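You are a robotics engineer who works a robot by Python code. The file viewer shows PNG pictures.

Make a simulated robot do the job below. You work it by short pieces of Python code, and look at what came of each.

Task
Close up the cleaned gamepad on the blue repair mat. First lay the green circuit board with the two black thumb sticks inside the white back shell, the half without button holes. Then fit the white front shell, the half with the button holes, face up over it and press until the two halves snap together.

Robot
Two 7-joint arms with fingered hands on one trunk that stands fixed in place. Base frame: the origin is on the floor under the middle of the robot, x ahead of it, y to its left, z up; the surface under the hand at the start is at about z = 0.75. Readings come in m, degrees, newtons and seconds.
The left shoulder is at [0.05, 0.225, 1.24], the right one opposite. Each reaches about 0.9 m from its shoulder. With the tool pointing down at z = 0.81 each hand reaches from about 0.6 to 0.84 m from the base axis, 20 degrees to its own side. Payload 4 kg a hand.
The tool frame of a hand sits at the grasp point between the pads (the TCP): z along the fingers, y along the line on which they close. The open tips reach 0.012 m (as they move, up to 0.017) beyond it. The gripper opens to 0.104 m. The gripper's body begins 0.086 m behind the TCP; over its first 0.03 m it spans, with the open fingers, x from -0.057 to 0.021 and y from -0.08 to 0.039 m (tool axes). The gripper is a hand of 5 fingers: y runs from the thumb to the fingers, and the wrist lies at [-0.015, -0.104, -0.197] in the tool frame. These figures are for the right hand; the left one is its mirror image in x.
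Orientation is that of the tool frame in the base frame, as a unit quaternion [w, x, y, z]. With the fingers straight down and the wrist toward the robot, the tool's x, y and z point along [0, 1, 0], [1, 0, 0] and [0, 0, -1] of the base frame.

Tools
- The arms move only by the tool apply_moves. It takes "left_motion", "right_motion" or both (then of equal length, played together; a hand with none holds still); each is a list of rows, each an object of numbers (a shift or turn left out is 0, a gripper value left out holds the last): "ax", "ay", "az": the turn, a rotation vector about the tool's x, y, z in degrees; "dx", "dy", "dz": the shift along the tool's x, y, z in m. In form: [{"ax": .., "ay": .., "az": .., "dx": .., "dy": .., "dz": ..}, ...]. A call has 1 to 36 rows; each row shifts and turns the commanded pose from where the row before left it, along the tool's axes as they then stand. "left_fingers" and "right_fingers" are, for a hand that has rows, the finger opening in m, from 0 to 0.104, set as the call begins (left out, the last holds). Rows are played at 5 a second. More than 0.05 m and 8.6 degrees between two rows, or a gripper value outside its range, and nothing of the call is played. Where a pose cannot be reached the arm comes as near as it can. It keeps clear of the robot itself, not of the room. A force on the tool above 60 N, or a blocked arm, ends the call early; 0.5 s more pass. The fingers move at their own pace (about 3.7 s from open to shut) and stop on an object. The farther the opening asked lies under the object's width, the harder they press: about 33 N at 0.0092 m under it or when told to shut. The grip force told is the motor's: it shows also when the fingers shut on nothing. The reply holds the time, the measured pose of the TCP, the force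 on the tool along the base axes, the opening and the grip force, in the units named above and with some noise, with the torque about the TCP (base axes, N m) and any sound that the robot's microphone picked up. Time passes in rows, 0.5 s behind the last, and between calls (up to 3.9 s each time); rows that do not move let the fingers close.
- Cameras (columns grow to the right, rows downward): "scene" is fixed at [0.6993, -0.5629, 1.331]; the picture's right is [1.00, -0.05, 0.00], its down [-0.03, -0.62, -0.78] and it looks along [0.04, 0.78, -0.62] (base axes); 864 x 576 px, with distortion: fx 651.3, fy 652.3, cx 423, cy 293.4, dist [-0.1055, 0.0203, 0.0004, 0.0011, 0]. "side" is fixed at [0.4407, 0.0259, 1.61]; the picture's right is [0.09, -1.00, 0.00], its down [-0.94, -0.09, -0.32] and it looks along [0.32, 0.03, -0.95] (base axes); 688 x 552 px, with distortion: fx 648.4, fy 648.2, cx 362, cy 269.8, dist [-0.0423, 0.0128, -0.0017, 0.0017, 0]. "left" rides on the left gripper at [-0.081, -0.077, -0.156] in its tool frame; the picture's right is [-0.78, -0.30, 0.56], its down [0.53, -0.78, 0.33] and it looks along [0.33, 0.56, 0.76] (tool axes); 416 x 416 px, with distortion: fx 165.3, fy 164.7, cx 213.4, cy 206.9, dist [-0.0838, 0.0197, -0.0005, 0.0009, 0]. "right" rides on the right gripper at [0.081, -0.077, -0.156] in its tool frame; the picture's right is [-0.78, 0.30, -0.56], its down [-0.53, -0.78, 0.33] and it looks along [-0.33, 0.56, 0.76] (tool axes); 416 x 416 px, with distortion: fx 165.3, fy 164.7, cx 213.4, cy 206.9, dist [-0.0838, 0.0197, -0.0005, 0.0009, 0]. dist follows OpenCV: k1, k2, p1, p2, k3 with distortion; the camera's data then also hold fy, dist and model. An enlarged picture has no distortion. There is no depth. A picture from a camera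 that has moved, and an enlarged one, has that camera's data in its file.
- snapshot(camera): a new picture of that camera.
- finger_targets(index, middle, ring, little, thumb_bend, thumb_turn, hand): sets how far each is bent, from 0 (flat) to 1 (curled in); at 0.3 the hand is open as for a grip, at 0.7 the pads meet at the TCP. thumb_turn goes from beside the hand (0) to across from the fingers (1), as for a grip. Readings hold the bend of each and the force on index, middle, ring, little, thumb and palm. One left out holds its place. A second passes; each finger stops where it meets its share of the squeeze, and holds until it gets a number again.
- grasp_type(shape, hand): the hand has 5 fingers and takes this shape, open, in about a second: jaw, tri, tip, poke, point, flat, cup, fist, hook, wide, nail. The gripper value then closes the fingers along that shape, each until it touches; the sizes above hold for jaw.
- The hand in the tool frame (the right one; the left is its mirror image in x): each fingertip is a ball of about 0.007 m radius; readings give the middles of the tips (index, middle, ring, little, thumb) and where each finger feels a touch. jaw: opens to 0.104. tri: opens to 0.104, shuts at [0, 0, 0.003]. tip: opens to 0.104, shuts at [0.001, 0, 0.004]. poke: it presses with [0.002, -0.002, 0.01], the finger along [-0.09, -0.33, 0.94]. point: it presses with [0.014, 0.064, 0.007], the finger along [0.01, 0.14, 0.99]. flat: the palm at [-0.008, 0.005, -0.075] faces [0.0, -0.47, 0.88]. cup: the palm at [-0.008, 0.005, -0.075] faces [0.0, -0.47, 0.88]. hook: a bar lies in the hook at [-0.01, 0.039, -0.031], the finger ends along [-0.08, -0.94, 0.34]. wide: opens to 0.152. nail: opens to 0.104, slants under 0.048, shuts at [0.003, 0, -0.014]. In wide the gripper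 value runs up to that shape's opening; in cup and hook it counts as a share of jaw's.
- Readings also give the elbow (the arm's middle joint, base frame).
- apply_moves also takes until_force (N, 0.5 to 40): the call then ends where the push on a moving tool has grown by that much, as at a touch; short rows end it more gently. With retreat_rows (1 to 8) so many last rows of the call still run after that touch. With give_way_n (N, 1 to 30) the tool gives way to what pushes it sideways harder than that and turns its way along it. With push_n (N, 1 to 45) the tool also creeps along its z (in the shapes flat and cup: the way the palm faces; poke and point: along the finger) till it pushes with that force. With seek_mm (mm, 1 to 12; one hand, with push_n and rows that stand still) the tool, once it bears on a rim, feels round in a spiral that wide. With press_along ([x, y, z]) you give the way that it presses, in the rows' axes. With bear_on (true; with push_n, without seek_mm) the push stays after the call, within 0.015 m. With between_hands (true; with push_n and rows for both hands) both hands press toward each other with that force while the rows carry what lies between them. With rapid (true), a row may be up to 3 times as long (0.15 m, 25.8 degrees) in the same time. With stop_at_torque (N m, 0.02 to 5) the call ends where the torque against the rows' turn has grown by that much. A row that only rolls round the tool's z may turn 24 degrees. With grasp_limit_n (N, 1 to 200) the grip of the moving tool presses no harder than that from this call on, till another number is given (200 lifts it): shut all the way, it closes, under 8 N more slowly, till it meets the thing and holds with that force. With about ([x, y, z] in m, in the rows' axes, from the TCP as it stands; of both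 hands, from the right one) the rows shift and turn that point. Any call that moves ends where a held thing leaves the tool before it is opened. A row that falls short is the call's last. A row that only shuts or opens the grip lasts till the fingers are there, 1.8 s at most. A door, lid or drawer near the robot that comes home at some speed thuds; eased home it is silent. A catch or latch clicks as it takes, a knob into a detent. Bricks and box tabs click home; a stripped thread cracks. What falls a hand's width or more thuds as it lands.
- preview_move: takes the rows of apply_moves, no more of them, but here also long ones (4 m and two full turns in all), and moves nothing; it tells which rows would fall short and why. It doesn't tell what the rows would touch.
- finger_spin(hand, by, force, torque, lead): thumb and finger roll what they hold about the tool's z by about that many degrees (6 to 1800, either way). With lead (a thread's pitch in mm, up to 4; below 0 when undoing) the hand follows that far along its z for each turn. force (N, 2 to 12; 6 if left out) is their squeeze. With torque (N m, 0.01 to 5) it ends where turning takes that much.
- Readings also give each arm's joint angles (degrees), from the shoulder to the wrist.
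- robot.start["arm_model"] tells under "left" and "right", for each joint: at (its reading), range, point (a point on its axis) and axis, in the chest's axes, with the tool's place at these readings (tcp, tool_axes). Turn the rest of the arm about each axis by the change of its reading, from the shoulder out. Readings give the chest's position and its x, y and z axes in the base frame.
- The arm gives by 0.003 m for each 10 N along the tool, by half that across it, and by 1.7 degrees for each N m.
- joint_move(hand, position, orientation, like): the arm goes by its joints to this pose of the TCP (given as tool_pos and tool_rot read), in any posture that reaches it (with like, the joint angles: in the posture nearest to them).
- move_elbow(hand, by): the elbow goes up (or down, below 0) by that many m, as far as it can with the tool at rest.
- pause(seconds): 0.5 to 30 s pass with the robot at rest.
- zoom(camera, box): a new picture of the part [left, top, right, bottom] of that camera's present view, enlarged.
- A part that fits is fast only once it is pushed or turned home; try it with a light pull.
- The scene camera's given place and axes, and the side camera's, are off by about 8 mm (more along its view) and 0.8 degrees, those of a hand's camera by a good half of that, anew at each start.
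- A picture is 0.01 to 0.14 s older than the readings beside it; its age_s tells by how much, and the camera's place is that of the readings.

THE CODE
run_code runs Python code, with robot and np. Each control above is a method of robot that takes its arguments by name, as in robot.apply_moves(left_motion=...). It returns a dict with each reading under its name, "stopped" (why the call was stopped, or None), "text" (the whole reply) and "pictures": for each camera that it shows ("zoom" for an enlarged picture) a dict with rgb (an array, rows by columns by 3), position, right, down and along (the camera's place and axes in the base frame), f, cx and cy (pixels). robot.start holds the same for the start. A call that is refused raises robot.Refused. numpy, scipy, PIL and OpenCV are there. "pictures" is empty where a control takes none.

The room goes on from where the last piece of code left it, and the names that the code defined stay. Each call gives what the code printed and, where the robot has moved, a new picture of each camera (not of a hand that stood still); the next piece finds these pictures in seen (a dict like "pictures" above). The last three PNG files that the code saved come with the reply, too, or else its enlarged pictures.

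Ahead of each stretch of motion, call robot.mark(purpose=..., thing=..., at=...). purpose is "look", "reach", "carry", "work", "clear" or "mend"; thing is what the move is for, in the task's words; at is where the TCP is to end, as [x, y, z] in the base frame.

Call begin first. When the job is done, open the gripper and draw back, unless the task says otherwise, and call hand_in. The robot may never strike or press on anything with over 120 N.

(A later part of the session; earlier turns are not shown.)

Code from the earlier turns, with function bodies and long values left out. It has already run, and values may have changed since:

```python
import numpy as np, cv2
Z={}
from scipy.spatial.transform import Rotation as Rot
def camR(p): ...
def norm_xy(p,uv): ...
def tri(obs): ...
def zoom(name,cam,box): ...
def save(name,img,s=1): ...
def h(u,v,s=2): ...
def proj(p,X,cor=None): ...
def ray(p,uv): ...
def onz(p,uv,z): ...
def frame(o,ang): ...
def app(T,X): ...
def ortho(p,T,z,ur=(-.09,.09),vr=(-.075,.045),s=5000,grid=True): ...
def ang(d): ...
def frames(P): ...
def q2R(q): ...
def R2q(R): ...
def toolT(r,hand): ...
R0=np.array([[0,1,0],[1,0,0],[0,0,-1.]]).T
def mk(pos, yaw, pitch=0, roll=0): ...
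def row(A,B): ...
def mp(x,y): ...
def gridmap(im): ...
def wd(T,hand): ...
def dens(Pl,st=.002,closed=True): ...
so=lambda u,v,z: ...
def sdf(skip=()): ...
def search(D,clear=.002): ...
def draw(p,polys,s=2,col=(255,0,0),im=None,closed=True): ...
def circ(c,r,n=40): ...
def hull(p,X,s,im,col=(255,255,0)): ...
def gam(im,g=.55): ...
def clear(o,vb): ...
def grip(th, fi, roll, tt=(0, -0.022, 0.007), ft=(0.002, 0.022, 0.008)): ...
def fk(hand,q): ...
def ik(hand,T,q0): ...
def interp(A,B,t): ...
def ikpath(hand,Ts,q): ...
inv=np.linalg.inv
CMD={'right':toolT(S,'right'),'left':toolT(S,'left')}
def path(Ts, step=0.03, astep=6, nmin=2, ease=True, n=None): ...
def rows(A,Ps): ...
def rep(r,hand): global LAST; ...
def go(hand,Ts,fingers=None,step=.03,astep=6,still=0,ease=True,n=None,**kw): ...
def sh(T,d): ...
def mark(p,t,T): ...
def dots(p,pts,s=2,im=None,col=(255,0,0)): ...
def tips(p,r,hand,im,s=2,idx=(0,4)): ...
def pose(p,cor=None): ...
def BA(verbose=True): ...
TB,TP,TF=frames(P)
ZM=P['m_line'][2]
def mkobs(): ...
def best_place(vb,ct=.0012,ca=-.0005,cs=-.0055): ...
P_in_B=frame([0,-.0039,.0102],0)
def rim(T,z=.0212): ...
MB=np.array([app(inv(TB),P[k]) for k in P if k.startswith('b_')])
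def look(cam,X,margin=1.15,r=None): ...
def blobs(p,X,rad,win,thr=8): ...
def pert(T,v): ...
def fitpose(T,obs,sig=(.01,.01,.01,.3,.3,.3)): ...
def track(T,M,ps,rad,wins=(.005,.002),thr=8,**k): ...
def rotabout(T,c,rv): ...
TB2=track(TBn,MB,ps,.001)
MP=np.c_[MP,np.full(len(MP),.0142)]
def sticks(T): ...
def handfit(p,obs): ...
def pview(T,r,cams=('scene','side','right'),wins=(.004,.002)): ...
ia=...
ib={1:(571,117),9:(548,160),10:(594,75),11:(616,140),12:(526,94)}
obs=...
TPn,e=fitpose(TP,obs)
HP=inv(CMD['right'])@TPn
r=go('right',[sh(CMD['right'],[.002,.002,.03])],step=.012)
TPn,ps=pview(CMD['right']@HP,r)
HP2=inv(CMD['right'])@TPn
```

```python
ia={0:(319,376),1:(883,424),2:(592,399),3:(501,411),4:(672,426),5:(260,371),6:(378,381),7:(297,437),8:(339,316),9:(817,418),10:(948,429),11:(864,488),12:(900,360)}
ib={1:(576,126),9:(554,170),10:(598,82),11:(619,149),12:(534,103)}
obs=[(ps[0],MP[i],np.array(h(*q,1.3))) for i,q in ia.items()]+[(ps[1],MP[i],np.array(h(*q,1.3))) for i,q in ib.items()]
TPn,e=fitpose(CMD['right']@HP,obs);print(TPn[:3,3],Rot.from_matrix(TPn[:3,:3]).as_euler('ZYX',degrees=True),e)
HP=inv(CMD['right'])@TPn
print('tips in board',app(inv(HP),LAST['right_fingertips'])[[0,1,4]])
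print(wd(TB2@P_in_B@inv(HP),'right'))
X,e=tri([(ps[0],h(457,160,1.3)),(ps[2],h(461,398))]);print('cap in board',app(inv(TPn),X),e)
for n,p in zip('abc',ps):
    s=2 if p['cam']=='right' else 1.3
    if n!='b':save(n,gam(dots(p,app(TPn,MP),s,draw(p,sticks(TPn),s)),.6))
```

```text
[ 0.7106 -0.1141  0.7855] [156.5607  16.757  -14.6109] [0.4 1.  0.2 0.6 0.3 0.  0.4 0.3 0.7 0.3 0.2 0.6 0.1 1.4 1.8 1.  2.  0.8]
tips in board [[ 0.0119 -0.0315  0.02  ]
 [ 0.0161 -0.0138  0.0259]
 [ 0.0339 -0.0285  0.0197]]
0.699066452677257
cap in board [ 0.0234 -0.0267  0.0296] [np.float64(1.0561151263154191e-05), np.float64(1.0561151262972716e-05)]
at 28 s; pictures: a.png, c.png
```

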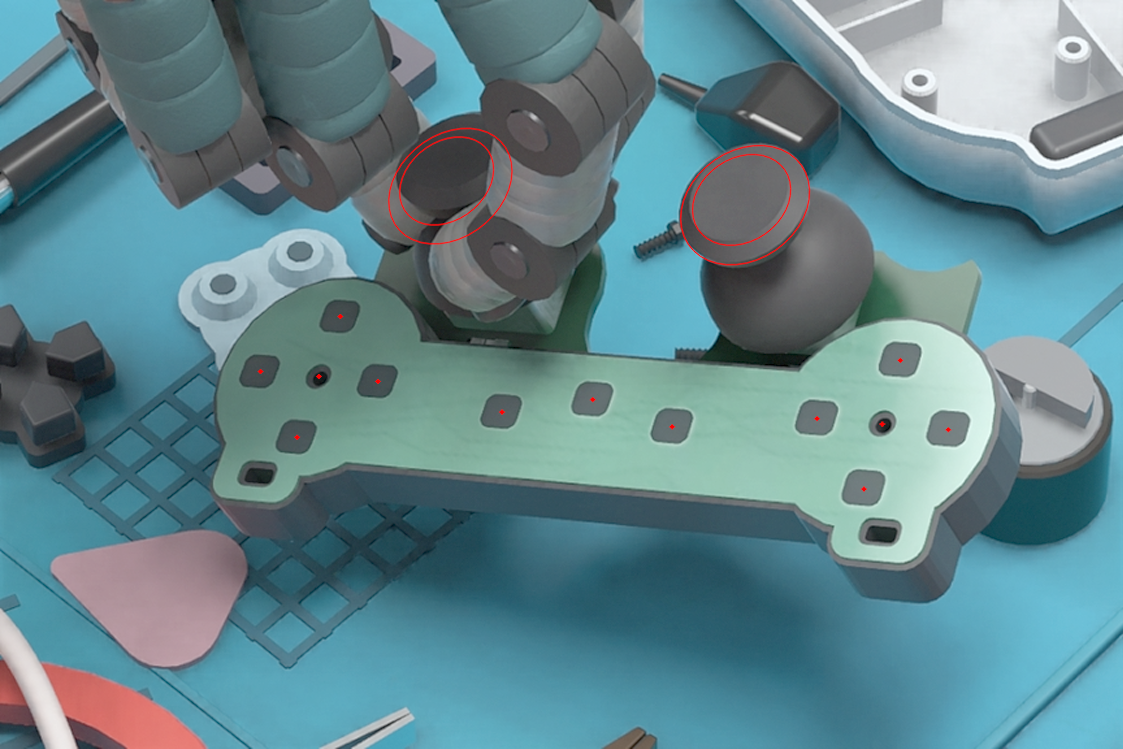

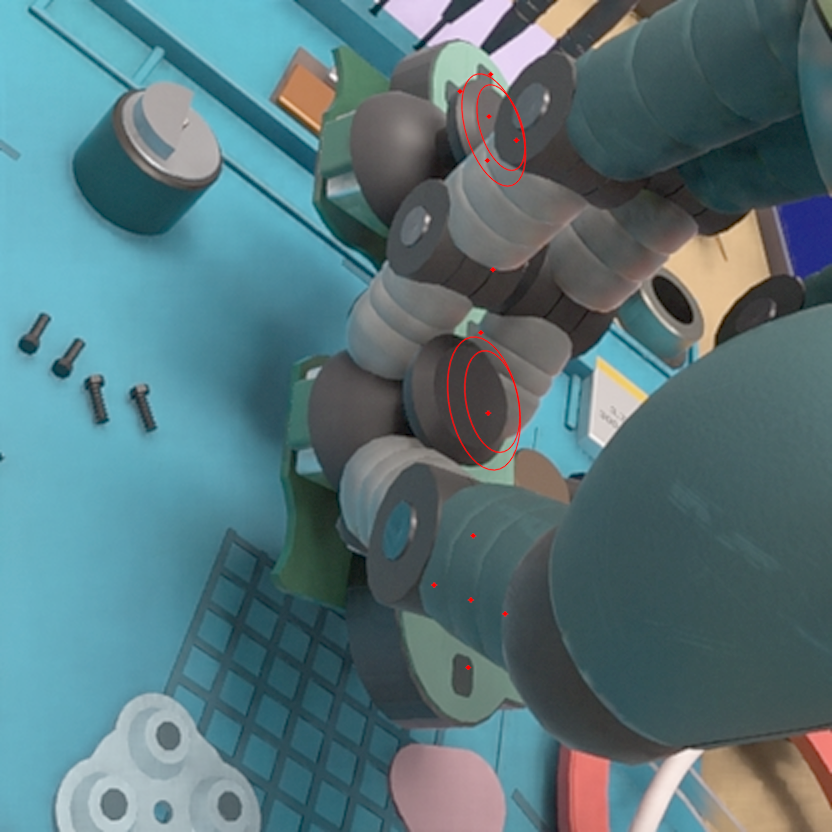

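```python
SEAT=TB2@P_in_B
def tilted(pitch,roll,dz=0):
    T=rotabout(SEAT,app(SEAT,[.0226,-.0222,.013]),SEAT[:3,0]*roll)
    return sh(rotabout(T,app(SEAT,[.036,0,0]),SEAT[:3,1]*pitch),[0,0,dz])
for pitch in(0,6,8,10,12,14,16):
    print(pitch,[round(wd(tilted(pitch,roll)@inv(HP),'right'),4) for roll in(0,-4,-8,-12,-16)])
E=tilted(12,-4)@inv(HP);print(Rot.from_matrix(E[:3,:3]@R0.T).as_euler('ZYX',degrees=True))
ikpath('right',[CMD['right'],sh(E,[0,0,.03]),E],LAST['right_joint angles'])
```

```text
0 [np.float64(0.6991), np.float64(0.6976), np.float64(0.6968), np.float64(0.6967), np.float64(0.6972)]
6 [np.float64(0.6859), np.float64(0.6839), np.float64(0.6827), np.float64(0.6822), np.float64(0.6825)]
8 [np.float64(0.6822), np.float64(0.68), np.float64(0.6786), np.float64(0.678), np.float64(0.6782)]
10 [np.float64(0.6787), np.float64(0.6763), np.float64(0.6748), np.float64(0.6741), np.float64(0.6743)]
12 [np.float64(0.6756), np.float64(0.673), np.float64(0.6714), np.float64(0.6706), np.float64(0.6707)]
14 [np.float64(0.6728), np.float64(0.6701), np.float64(0.6683), np.float64(0.6674), np.float64(0.6674)]
16 [np.float64(0.6703), np.float64(0.6674), np.float64(0.6655), np.float64(0.6645), np.float64(0.6645)]
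[ 12.6788 -20.0387 -11.8635]
 wd 0.6602 [ 59.  -3. -74.  35.   1. -37.  59.] [ 0.3519 -0.1862  1.0667]
 wd 0.6730 [ 58.  -8. -74.  24.  -3. -31.  63.] [ 0.346  -0.1585  1.0649]
at 28 s; pictures: none, as the robot has not moved
```

```python
hb=np.array([(0,13.5),(34,13.5),(40,16),(41,20.2),(53,20.2),(54.5,11.5),(58,6),(59.3,0),(57,-8),(51,-14),(46,-16),(46,-30),(40,-28.5),(33,-30),(22.6,-34),(12,-31),(10,-14),(5,-9.5),(0,-8.3)])/1000
PB=np.vstack([hb,(hb*[-1,1])[::-1][1:-1]]);PB3=np.c_[dens(PB),np.zeros(len(dens(PB)))]
H1=tilted(10,-7,.022)@inv(HP)
way=[sh(interp(CMD['right'],H1,.15),[0,0,.028]),sh(interp(CMD['right'],H1,.9),[0,0,.016]),H1]
print([round((app(p@HP,PB3)[:,2].min()-ZM)*1000) for p in path([CMD['right']]+way,.015,5)])
mark('carry','green circuit board',tilted(10,-7)@inv(HP))
r=go('right',way,step=.015,astep=5)
TPn,ps=pview(CMD['right']@HP,r)
```

```text
[16, 23, 30, 36, 39, 40, 40, 40, 39, 39, 37, 34, 29, 25]
stop: None | pos [0.7775 0.0076 0.8114] err mm [-0.6  0.4 -2. ] deg [ 0.29 -0.39 -0.04] wd 0.6656
   force [0.4, 0.5, -0.4]
   ft_torque [-0.01, 0.05, 0.0]
   gripper_width 0.0079
   gripper_force 14.4
   bend [0.69, 0.69, 1.0, 1.0, 0.66, 1.0]
   finger forces [6.3, 6.6, 0.0, 0.0, 11.7, 0.0]
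   fingertips [[0.0086, 0.0087, 0.0043], [-0.0101, 0.0095, 0.0032], [-0.0253, -0.0043, -0.0648], [-0.0361, -0.0048, -0.0713], [0.0003, -0.0111, 0.0022]]
   joint angles [60.9, -3.9, -77.2, 31.4, 9.4, -33.9, 57.0]
  * right_touch [[0.0074, 0.0065, 0.0015], [-0.006, 0.0055, 0.0054], None, None, [0.0003, -0.0084, 0.0032]]
  * right joints allow a turn about the tool's z of [20.0, -20.0]
   tips [[0.7856, 0.0174, 0.8087], [0.789, -0.0006, 0.8128], [0.7562, -0.0122, 0.8748], [0.7554, -0.0222, 0.8823], [0.7679, 0.0054, 0.8059]]
fit [ 0.8125 -0.0015  0.7901] ypr [-153.17    9.34   -5.49] [0.6 0.6 0.1 1.1 0.6 0.9 0.5 0.3 0.4 0.9 1.4 0.8 1.1 1.4 0.9]
at 32 s; pictures: scene, right, side, a.png, b.png, c.png
```

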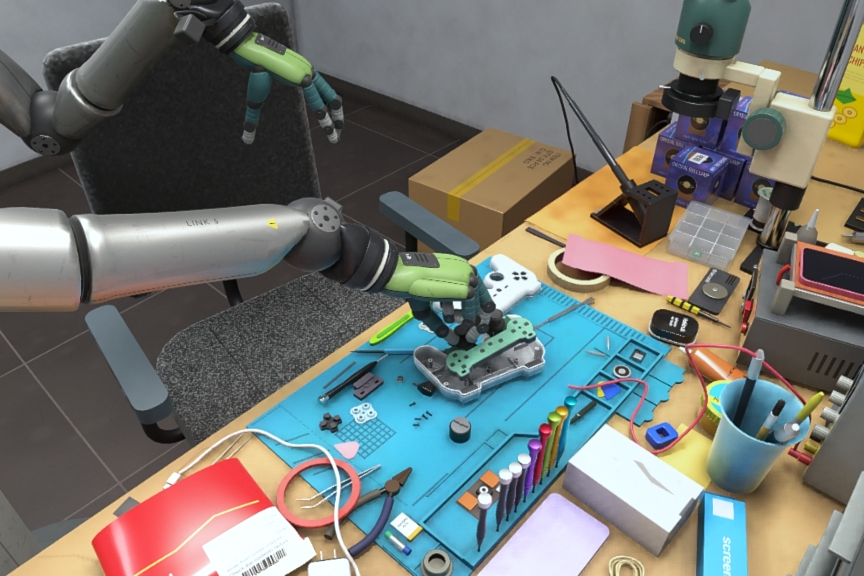

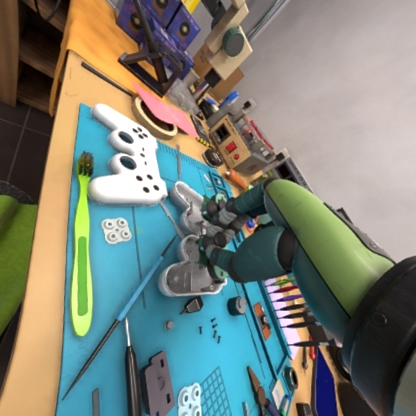

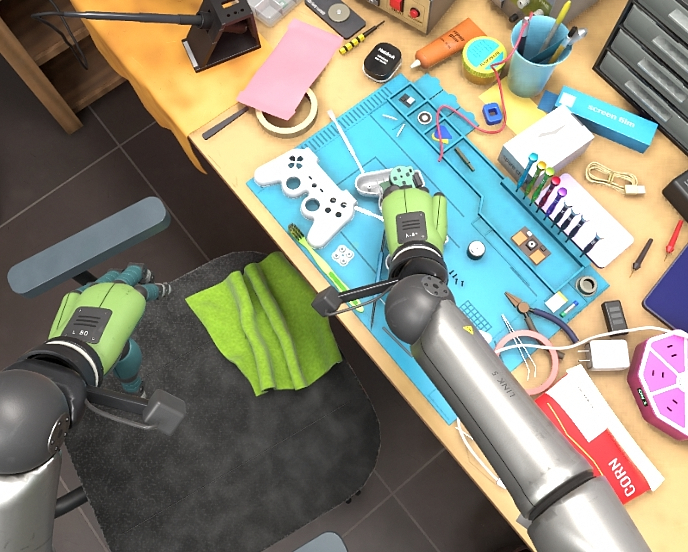

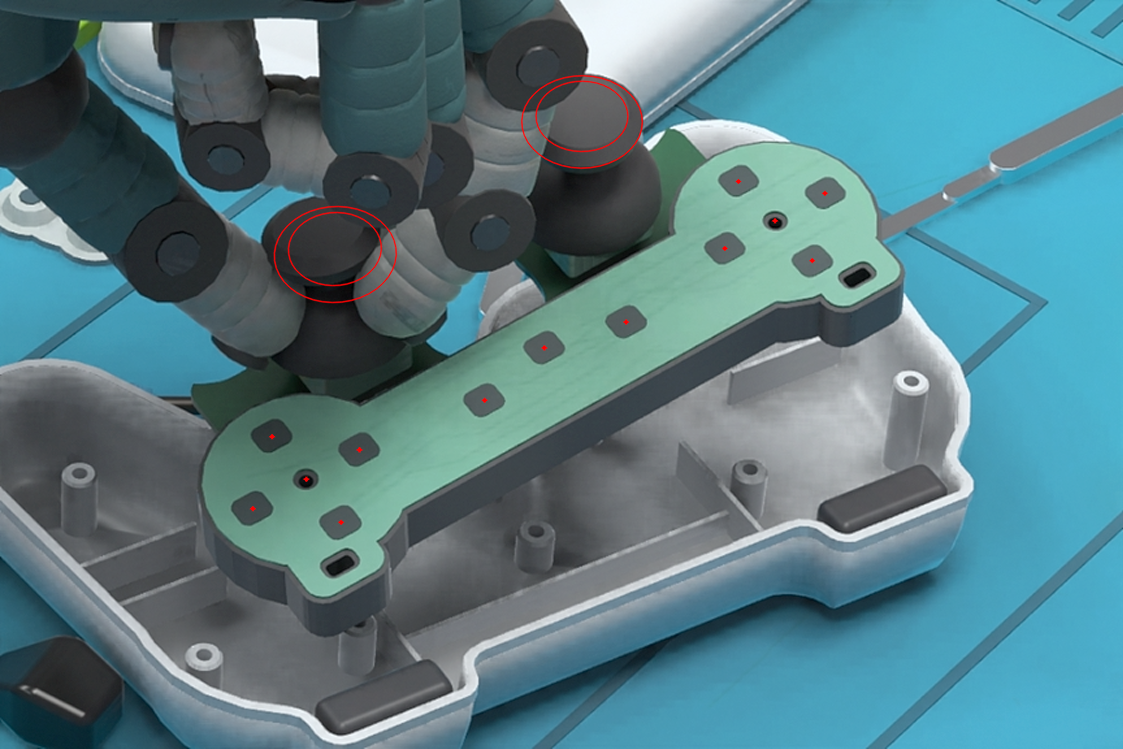

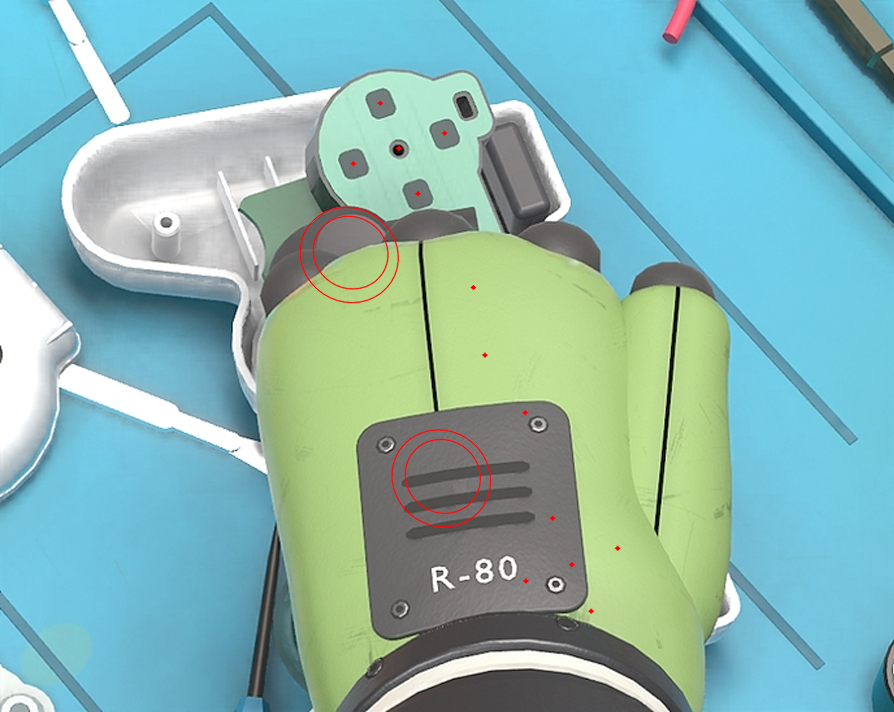

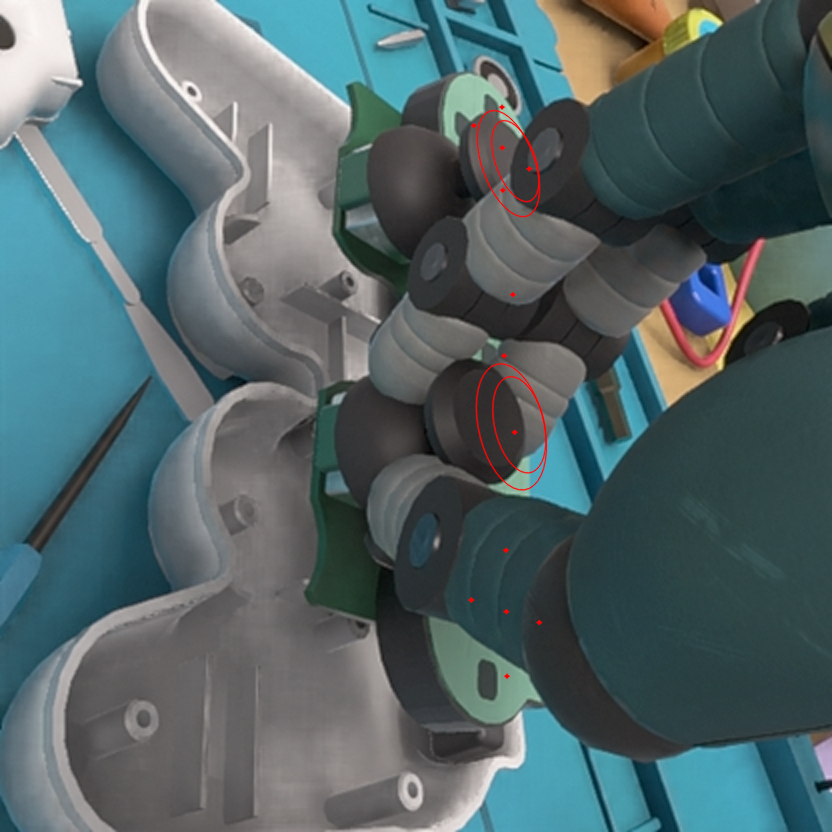

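```python
def relB(T,TBx=None):
    A=inv(TB2 if TBx is None else TBx)@T;print('in shell mm',np.round(A[:3,3]*1000,1),'ypr',np.round(Rot.from_matrix(A[:3,:3]).as_euler('ZYX',degrees=True),2));return A
relB(TPn);relB(tilted(10,-7,.022))
HP=inv(CMD['right'])@TPn
for pitch in(8,9,10): print(pitch,[round(wd(tilted(pitch,roll)@inv(HP),'right'),4) for roll in(-3,-5,-7)])
E=tilted(9.5,-5,.007)@inv(HP)
r=go('right',[sh(E,[0,0,.008]),E],step=.005,astep=1.5,until_force=3)
TPn,ps=pview(CMD['right']@HP,r)
relB(TPn);relB(tilted(9.5,-5,.007))
```

```text
in shell mm [ 0.1 -6.3 35.3] ypr [ 2.39  9.32 -5.63]
in shell mm [ 0.1 -5.6 35.9] ypr [ 0. 10. -7.]
8 [np.float64(0.681), np.float64(0.68), np.float64(0.6793)]
9 [np.float64(0.6791), np.float64(0.6782), np.float64(0.6774)]
10 [np.float64(0.6774), np.float64(0.6763), np.float64(0.6755)]
stop: None | pos [0.7779 0.0085 0.799 ] err mm [-1.   0.8 -0.1] deg [-0.1  -0.26  0.27] wd 0.6733
   force [0.2, 1.0, -0.5]
   ft_torque [-0.01, 0.03, 0.02]
   gripper_width 0.0085
   gripper_force 15.1
   bend [0.69, 0.7, 1.0, 1.0, 0.65, 1.0]
   finger forces [8.0, 8.0, 0.0, 0.1, 12.1, 0.0]
   fingertips [[0.008, 0.0098, 0.0045], [-0.0095, 0.0079, 0.0024], [-0.0253, -0.0043, -0.0648], [-0.0361, -0.0048, -0.0713], [0.0013, -0.012, 0.0013]]
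   joint angles [61.5, -8.0, -81.9, 23.6, 8.9, -32.0, 62.5]
  * right_touch [[0.0061, 0.0066, 0.0021], [-0.0063, 0.005, 0.0055], None, None, [0.0017, -0.0077, 0.0033]]
  * right joints allow a turn about the tool's z of [10.0, -20.0]
   tips [[0.7876, 0.0175, 0.7965], [0.7873, 0.0003, 0.8008], [0.7556, -0.0095, 0.8625], [0.7543, -0.0194, 0.8702], [0.7669, 0.0076, 0.7939]]
fit [ 0.8123 -0.0026  0.7755] ypr [-158.22   10.61   -8.98] [0.9 0.7 0.1 1.1 0.3 0.9 0.3 0.4 0.6 0.8 0.8 3.1 0.9 1.1 1.8 0.7]
in shell mm [ 0.8 -5.5 20.7] ypr [-2.66 10.58 -9.12]
in shell mm [ 0.2 -5.1 21.3] ypr [ 0.   9.5 -5. ]
at 33 s; pictures: scene, right, side, a.png, b.png, c.png
```

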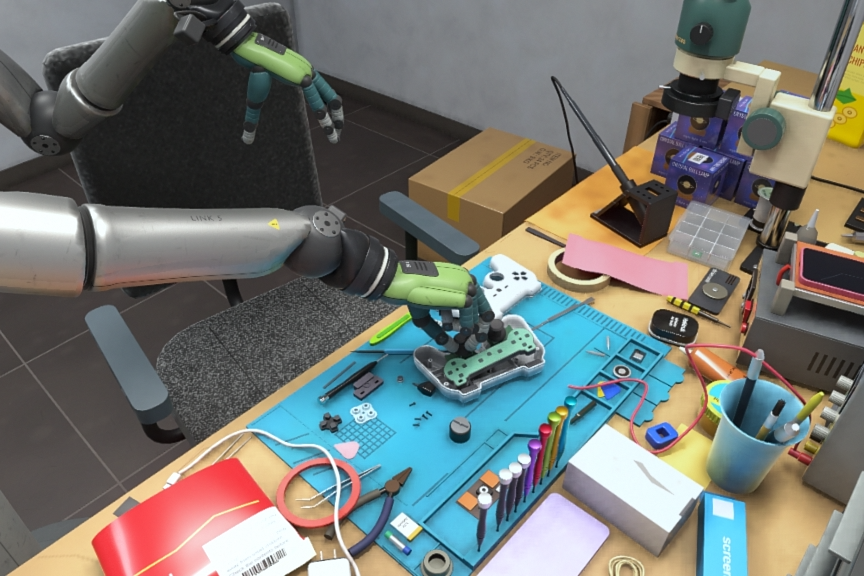

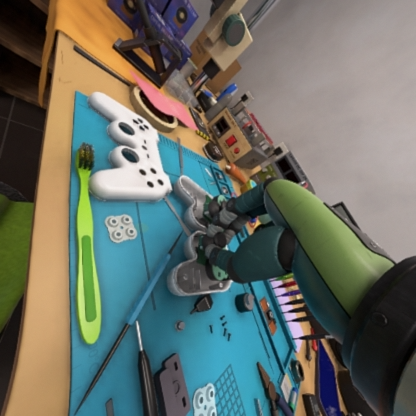

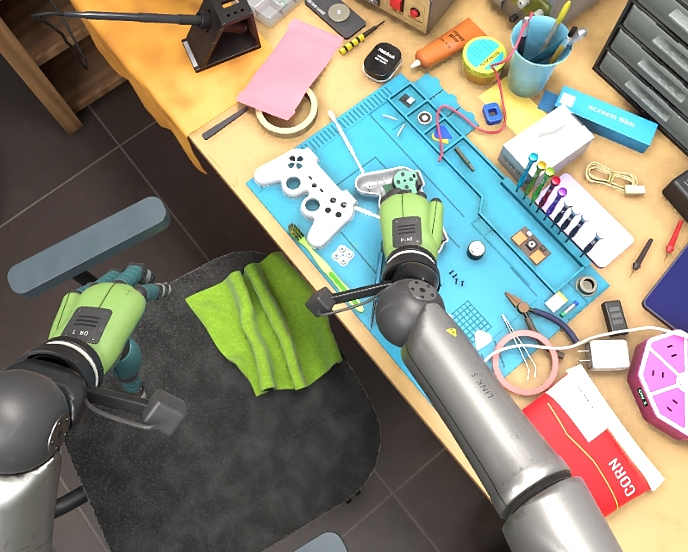

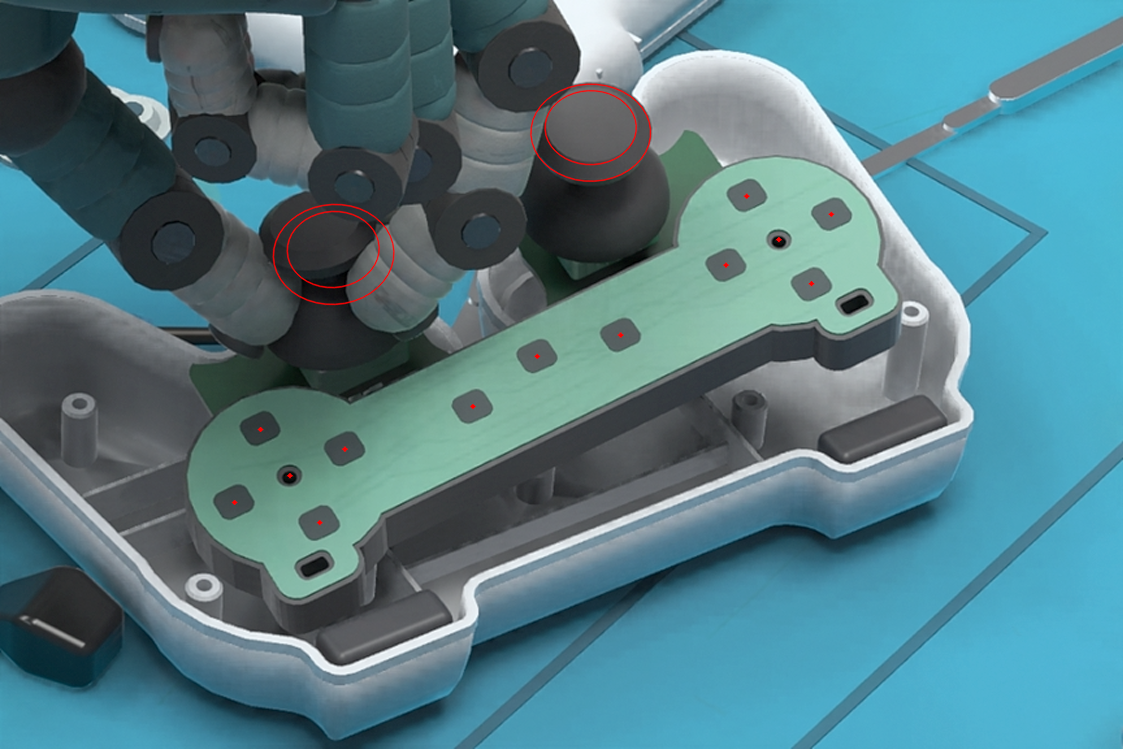

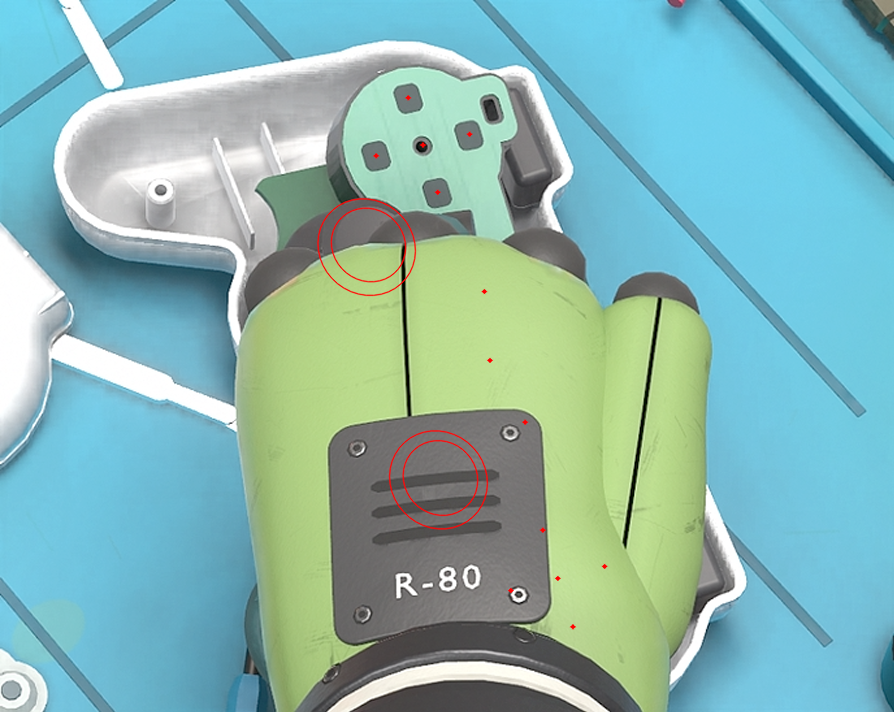

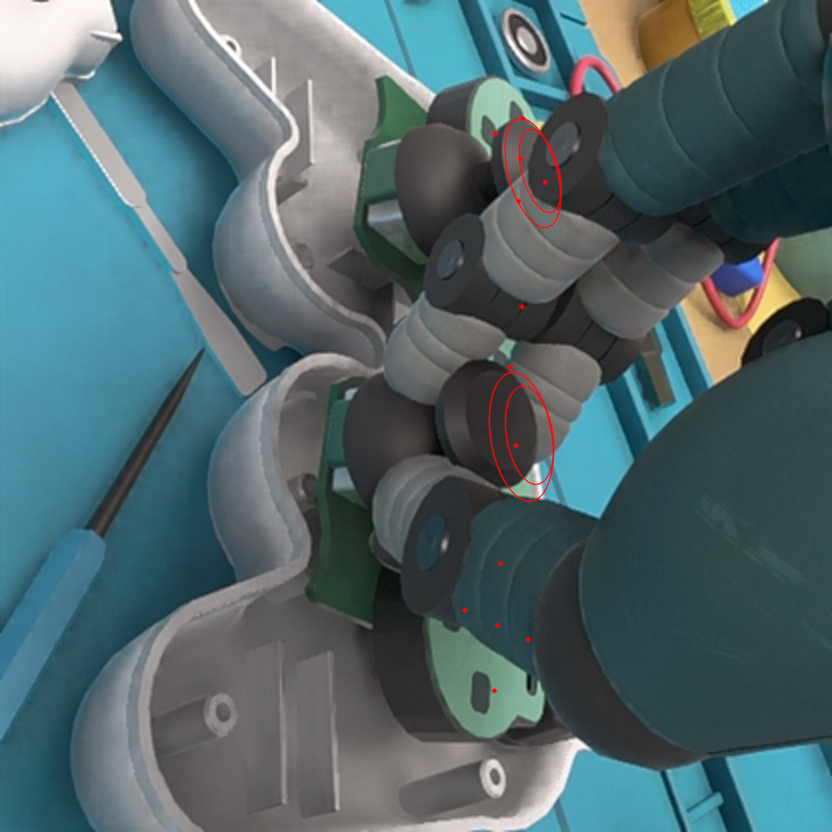

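```python
HP=inv(CMD['right'])@TPn
E=tilted(9.7,-8,.0012)@inv(HP);E=rotabout(E,app(SEAT,[.0226,-.0222,0]),[0,0,-.4]);print(wd(E,'right'))
r=go('right',[E],step=.002,astep=1,until_force=3,still=2)
TPn,ps=pview(CMD['right']@HP,r)
TBn=track(TB2,MB[[0,1,7,8]],ps[:2],.001,sig=(.01,.01,.0001,.001,.001,.1))
relB(TPn,TBn);relB(tilted(9.7,0,0))
```

```text
0.6770226865884329
stop: stopped in row 3 (right hand): the force on the tool changed by as much as was asked; the commanded pose now lies on the row's line, as far along as the tool got | pos [0.7786 0.008  0.7975] err mm [-0.5  0.5  4.6] deg [ 0.94 -0.39 -1.37] wd 0.6746
   force [1.0, 0.1, 1.7]
   ft_torque [0.04, 0.07, 0.01]
   gripper_width 0.0091
   gripper_force 14.7
   bend [0.69, 0.7, 1.0, 1.0, 0.65, 1.0]
   finger forces [8.1, 9.8, 0.1, 0.2, 13.1, 0.0]
   fingertips [[0.0078, 0.0088, 0.0029], [-0.0097, 0.0083, 0.0038], [-0.0253, -0.0043, -0.0648], [-0.0361, -0.0048, -0.0713], [0.0013, -0.012, 0.0013]]
   joint angles [61.5, -8.4, -81.8, 22.9, 9.1, -31.5, 61.7]
  * right_touch [[0.0065, 0.0061, 0.0021], [-0.0062, 0.0055, 0.0044], None, None, [0.0008, -0.0075, 0.0029]]
  * right joints allow a turn about the tool's z of [10.0, -20.0]
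  * stopped in row 3 (right hand) the force on the tool changed by as much as was asked; the commanded pose now lies on the row's line, as far along as the tool got
   tips [[0.7867, 0.0169, 0.7961], [0.7889, -0.0004, 0.7981], [0.7567, -0.0098, 0.8612], [0.7555, -0.0197, 0.869], [0.7676, 0.0069, 0.7924]]
fit [ 0.8123 -0.0012  0.7737] ypr [-157.86   10.18  -11.84] [0.9 0.5 0.1 1.2 0.2 0.9 0.5 0.3 0.2 0.9 0.5 1.  0.9 1.2 1.5 0.8]
fit [ 0.8153 -0.0074  0.7548] ypr [-155.64    0.02    0.15] [1.9 0.5 0.2 1.2 0.2]
in shell mm [ 0.2 -6.9 18.9] ypr [ -2.25  10.16 -11.99]
in shell mm [ 0.5 -3.9 16.3] ypr [0.  9.7 0. ]
at 34 s; pictures: scene, side, a.png, b.png, c.png
```

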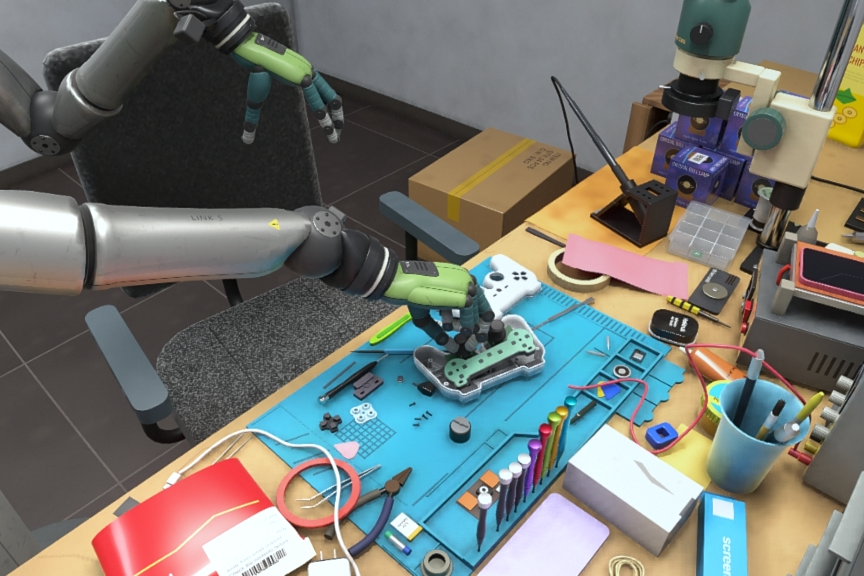

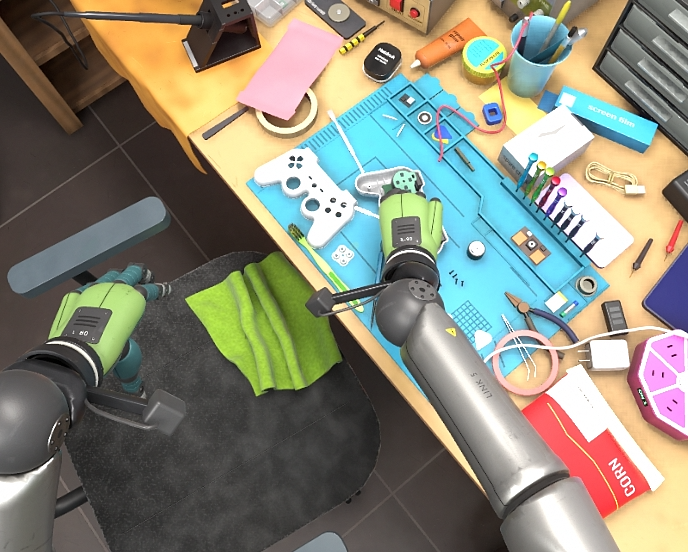

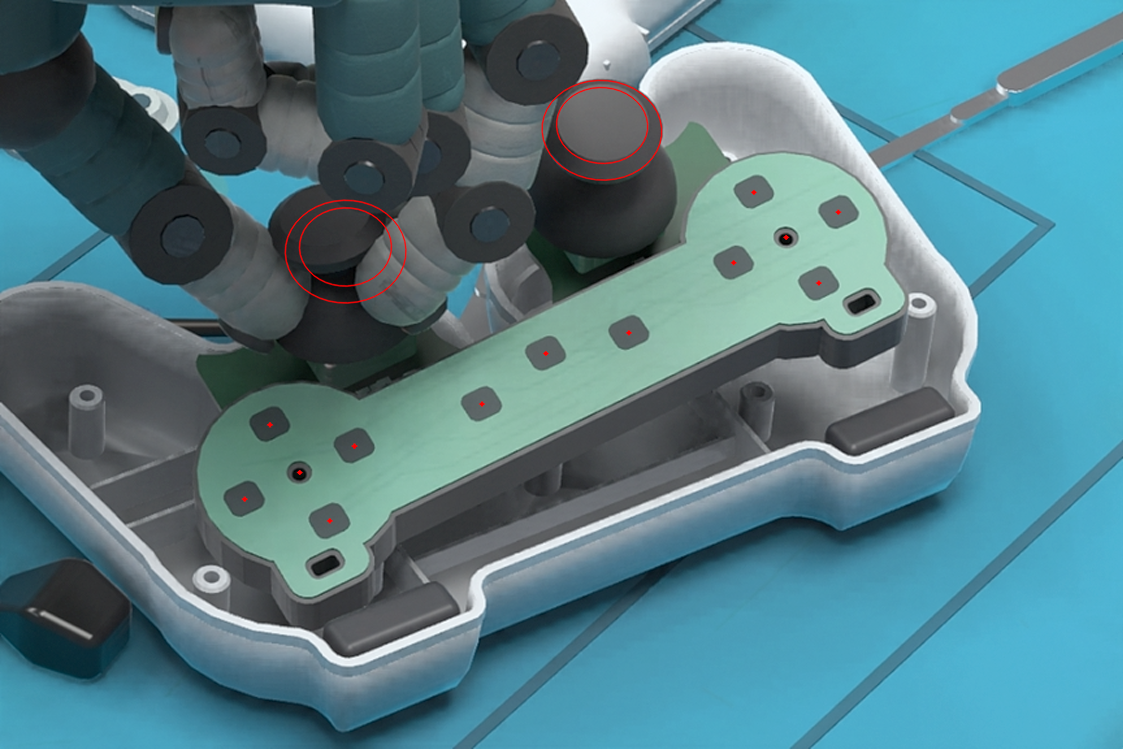

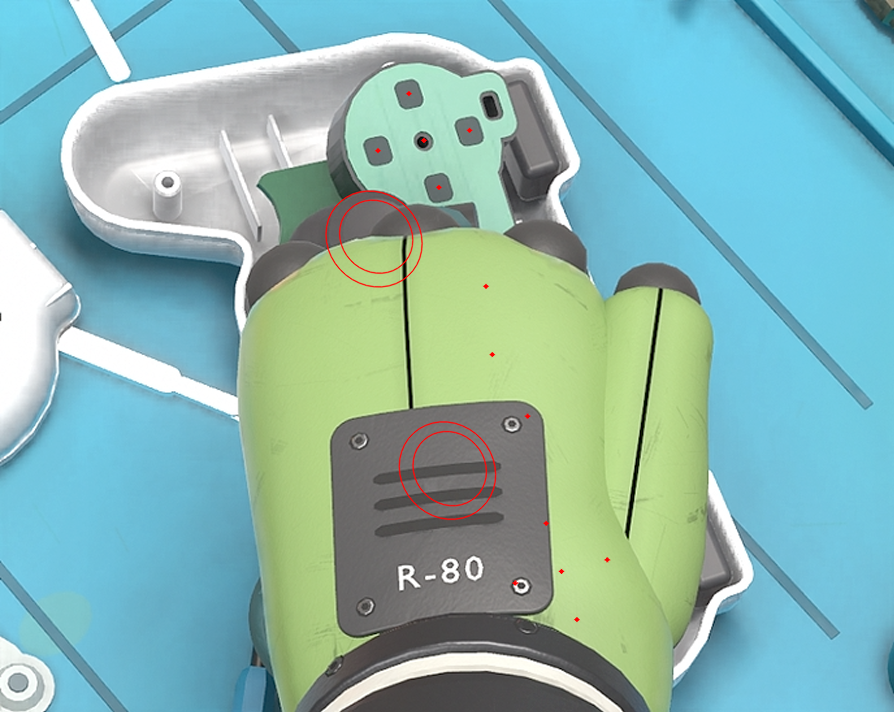

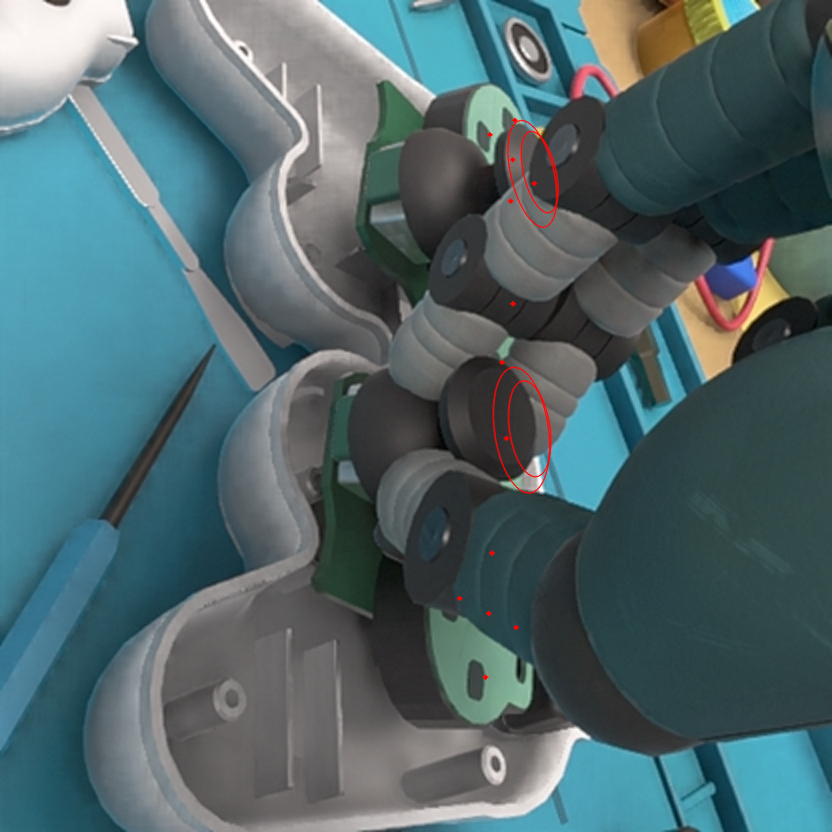

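```python
p=look('right',app(TPn,[[.05,-.03,0],[.01,-.036,0],[.03,-.045,0],[.03,-.02,.01]]),1.2);save('a',gam(draw(p,[],2.5),.6))
o1=ortho(Z['sp'],TP,.0016,(-.065,.065),(-.045,.03),s=8000);o2=ortho(Z['sb2'],TB2,.0208,(-.065,.065),(-.0489,.0261),s=8000)
save('b',np.vstack([gam(o1,.7),o2]))
save('c',np.vstack([gam(ortho(Z['lp'],TP,.0016,(-.065,.065),(-.045,.0),s=8000),.6),gam(ortho(Z['r1b'],TP,.0016,(-.065,.065),(-.045,.0),s=8000),.6),ortho(Z['cb2'],TB2,.0102,(-.065,.065),(-.0489,.0261),s=8000)]))
```

```text
at 34 s; pictures: a.png, b.png, c.png
```

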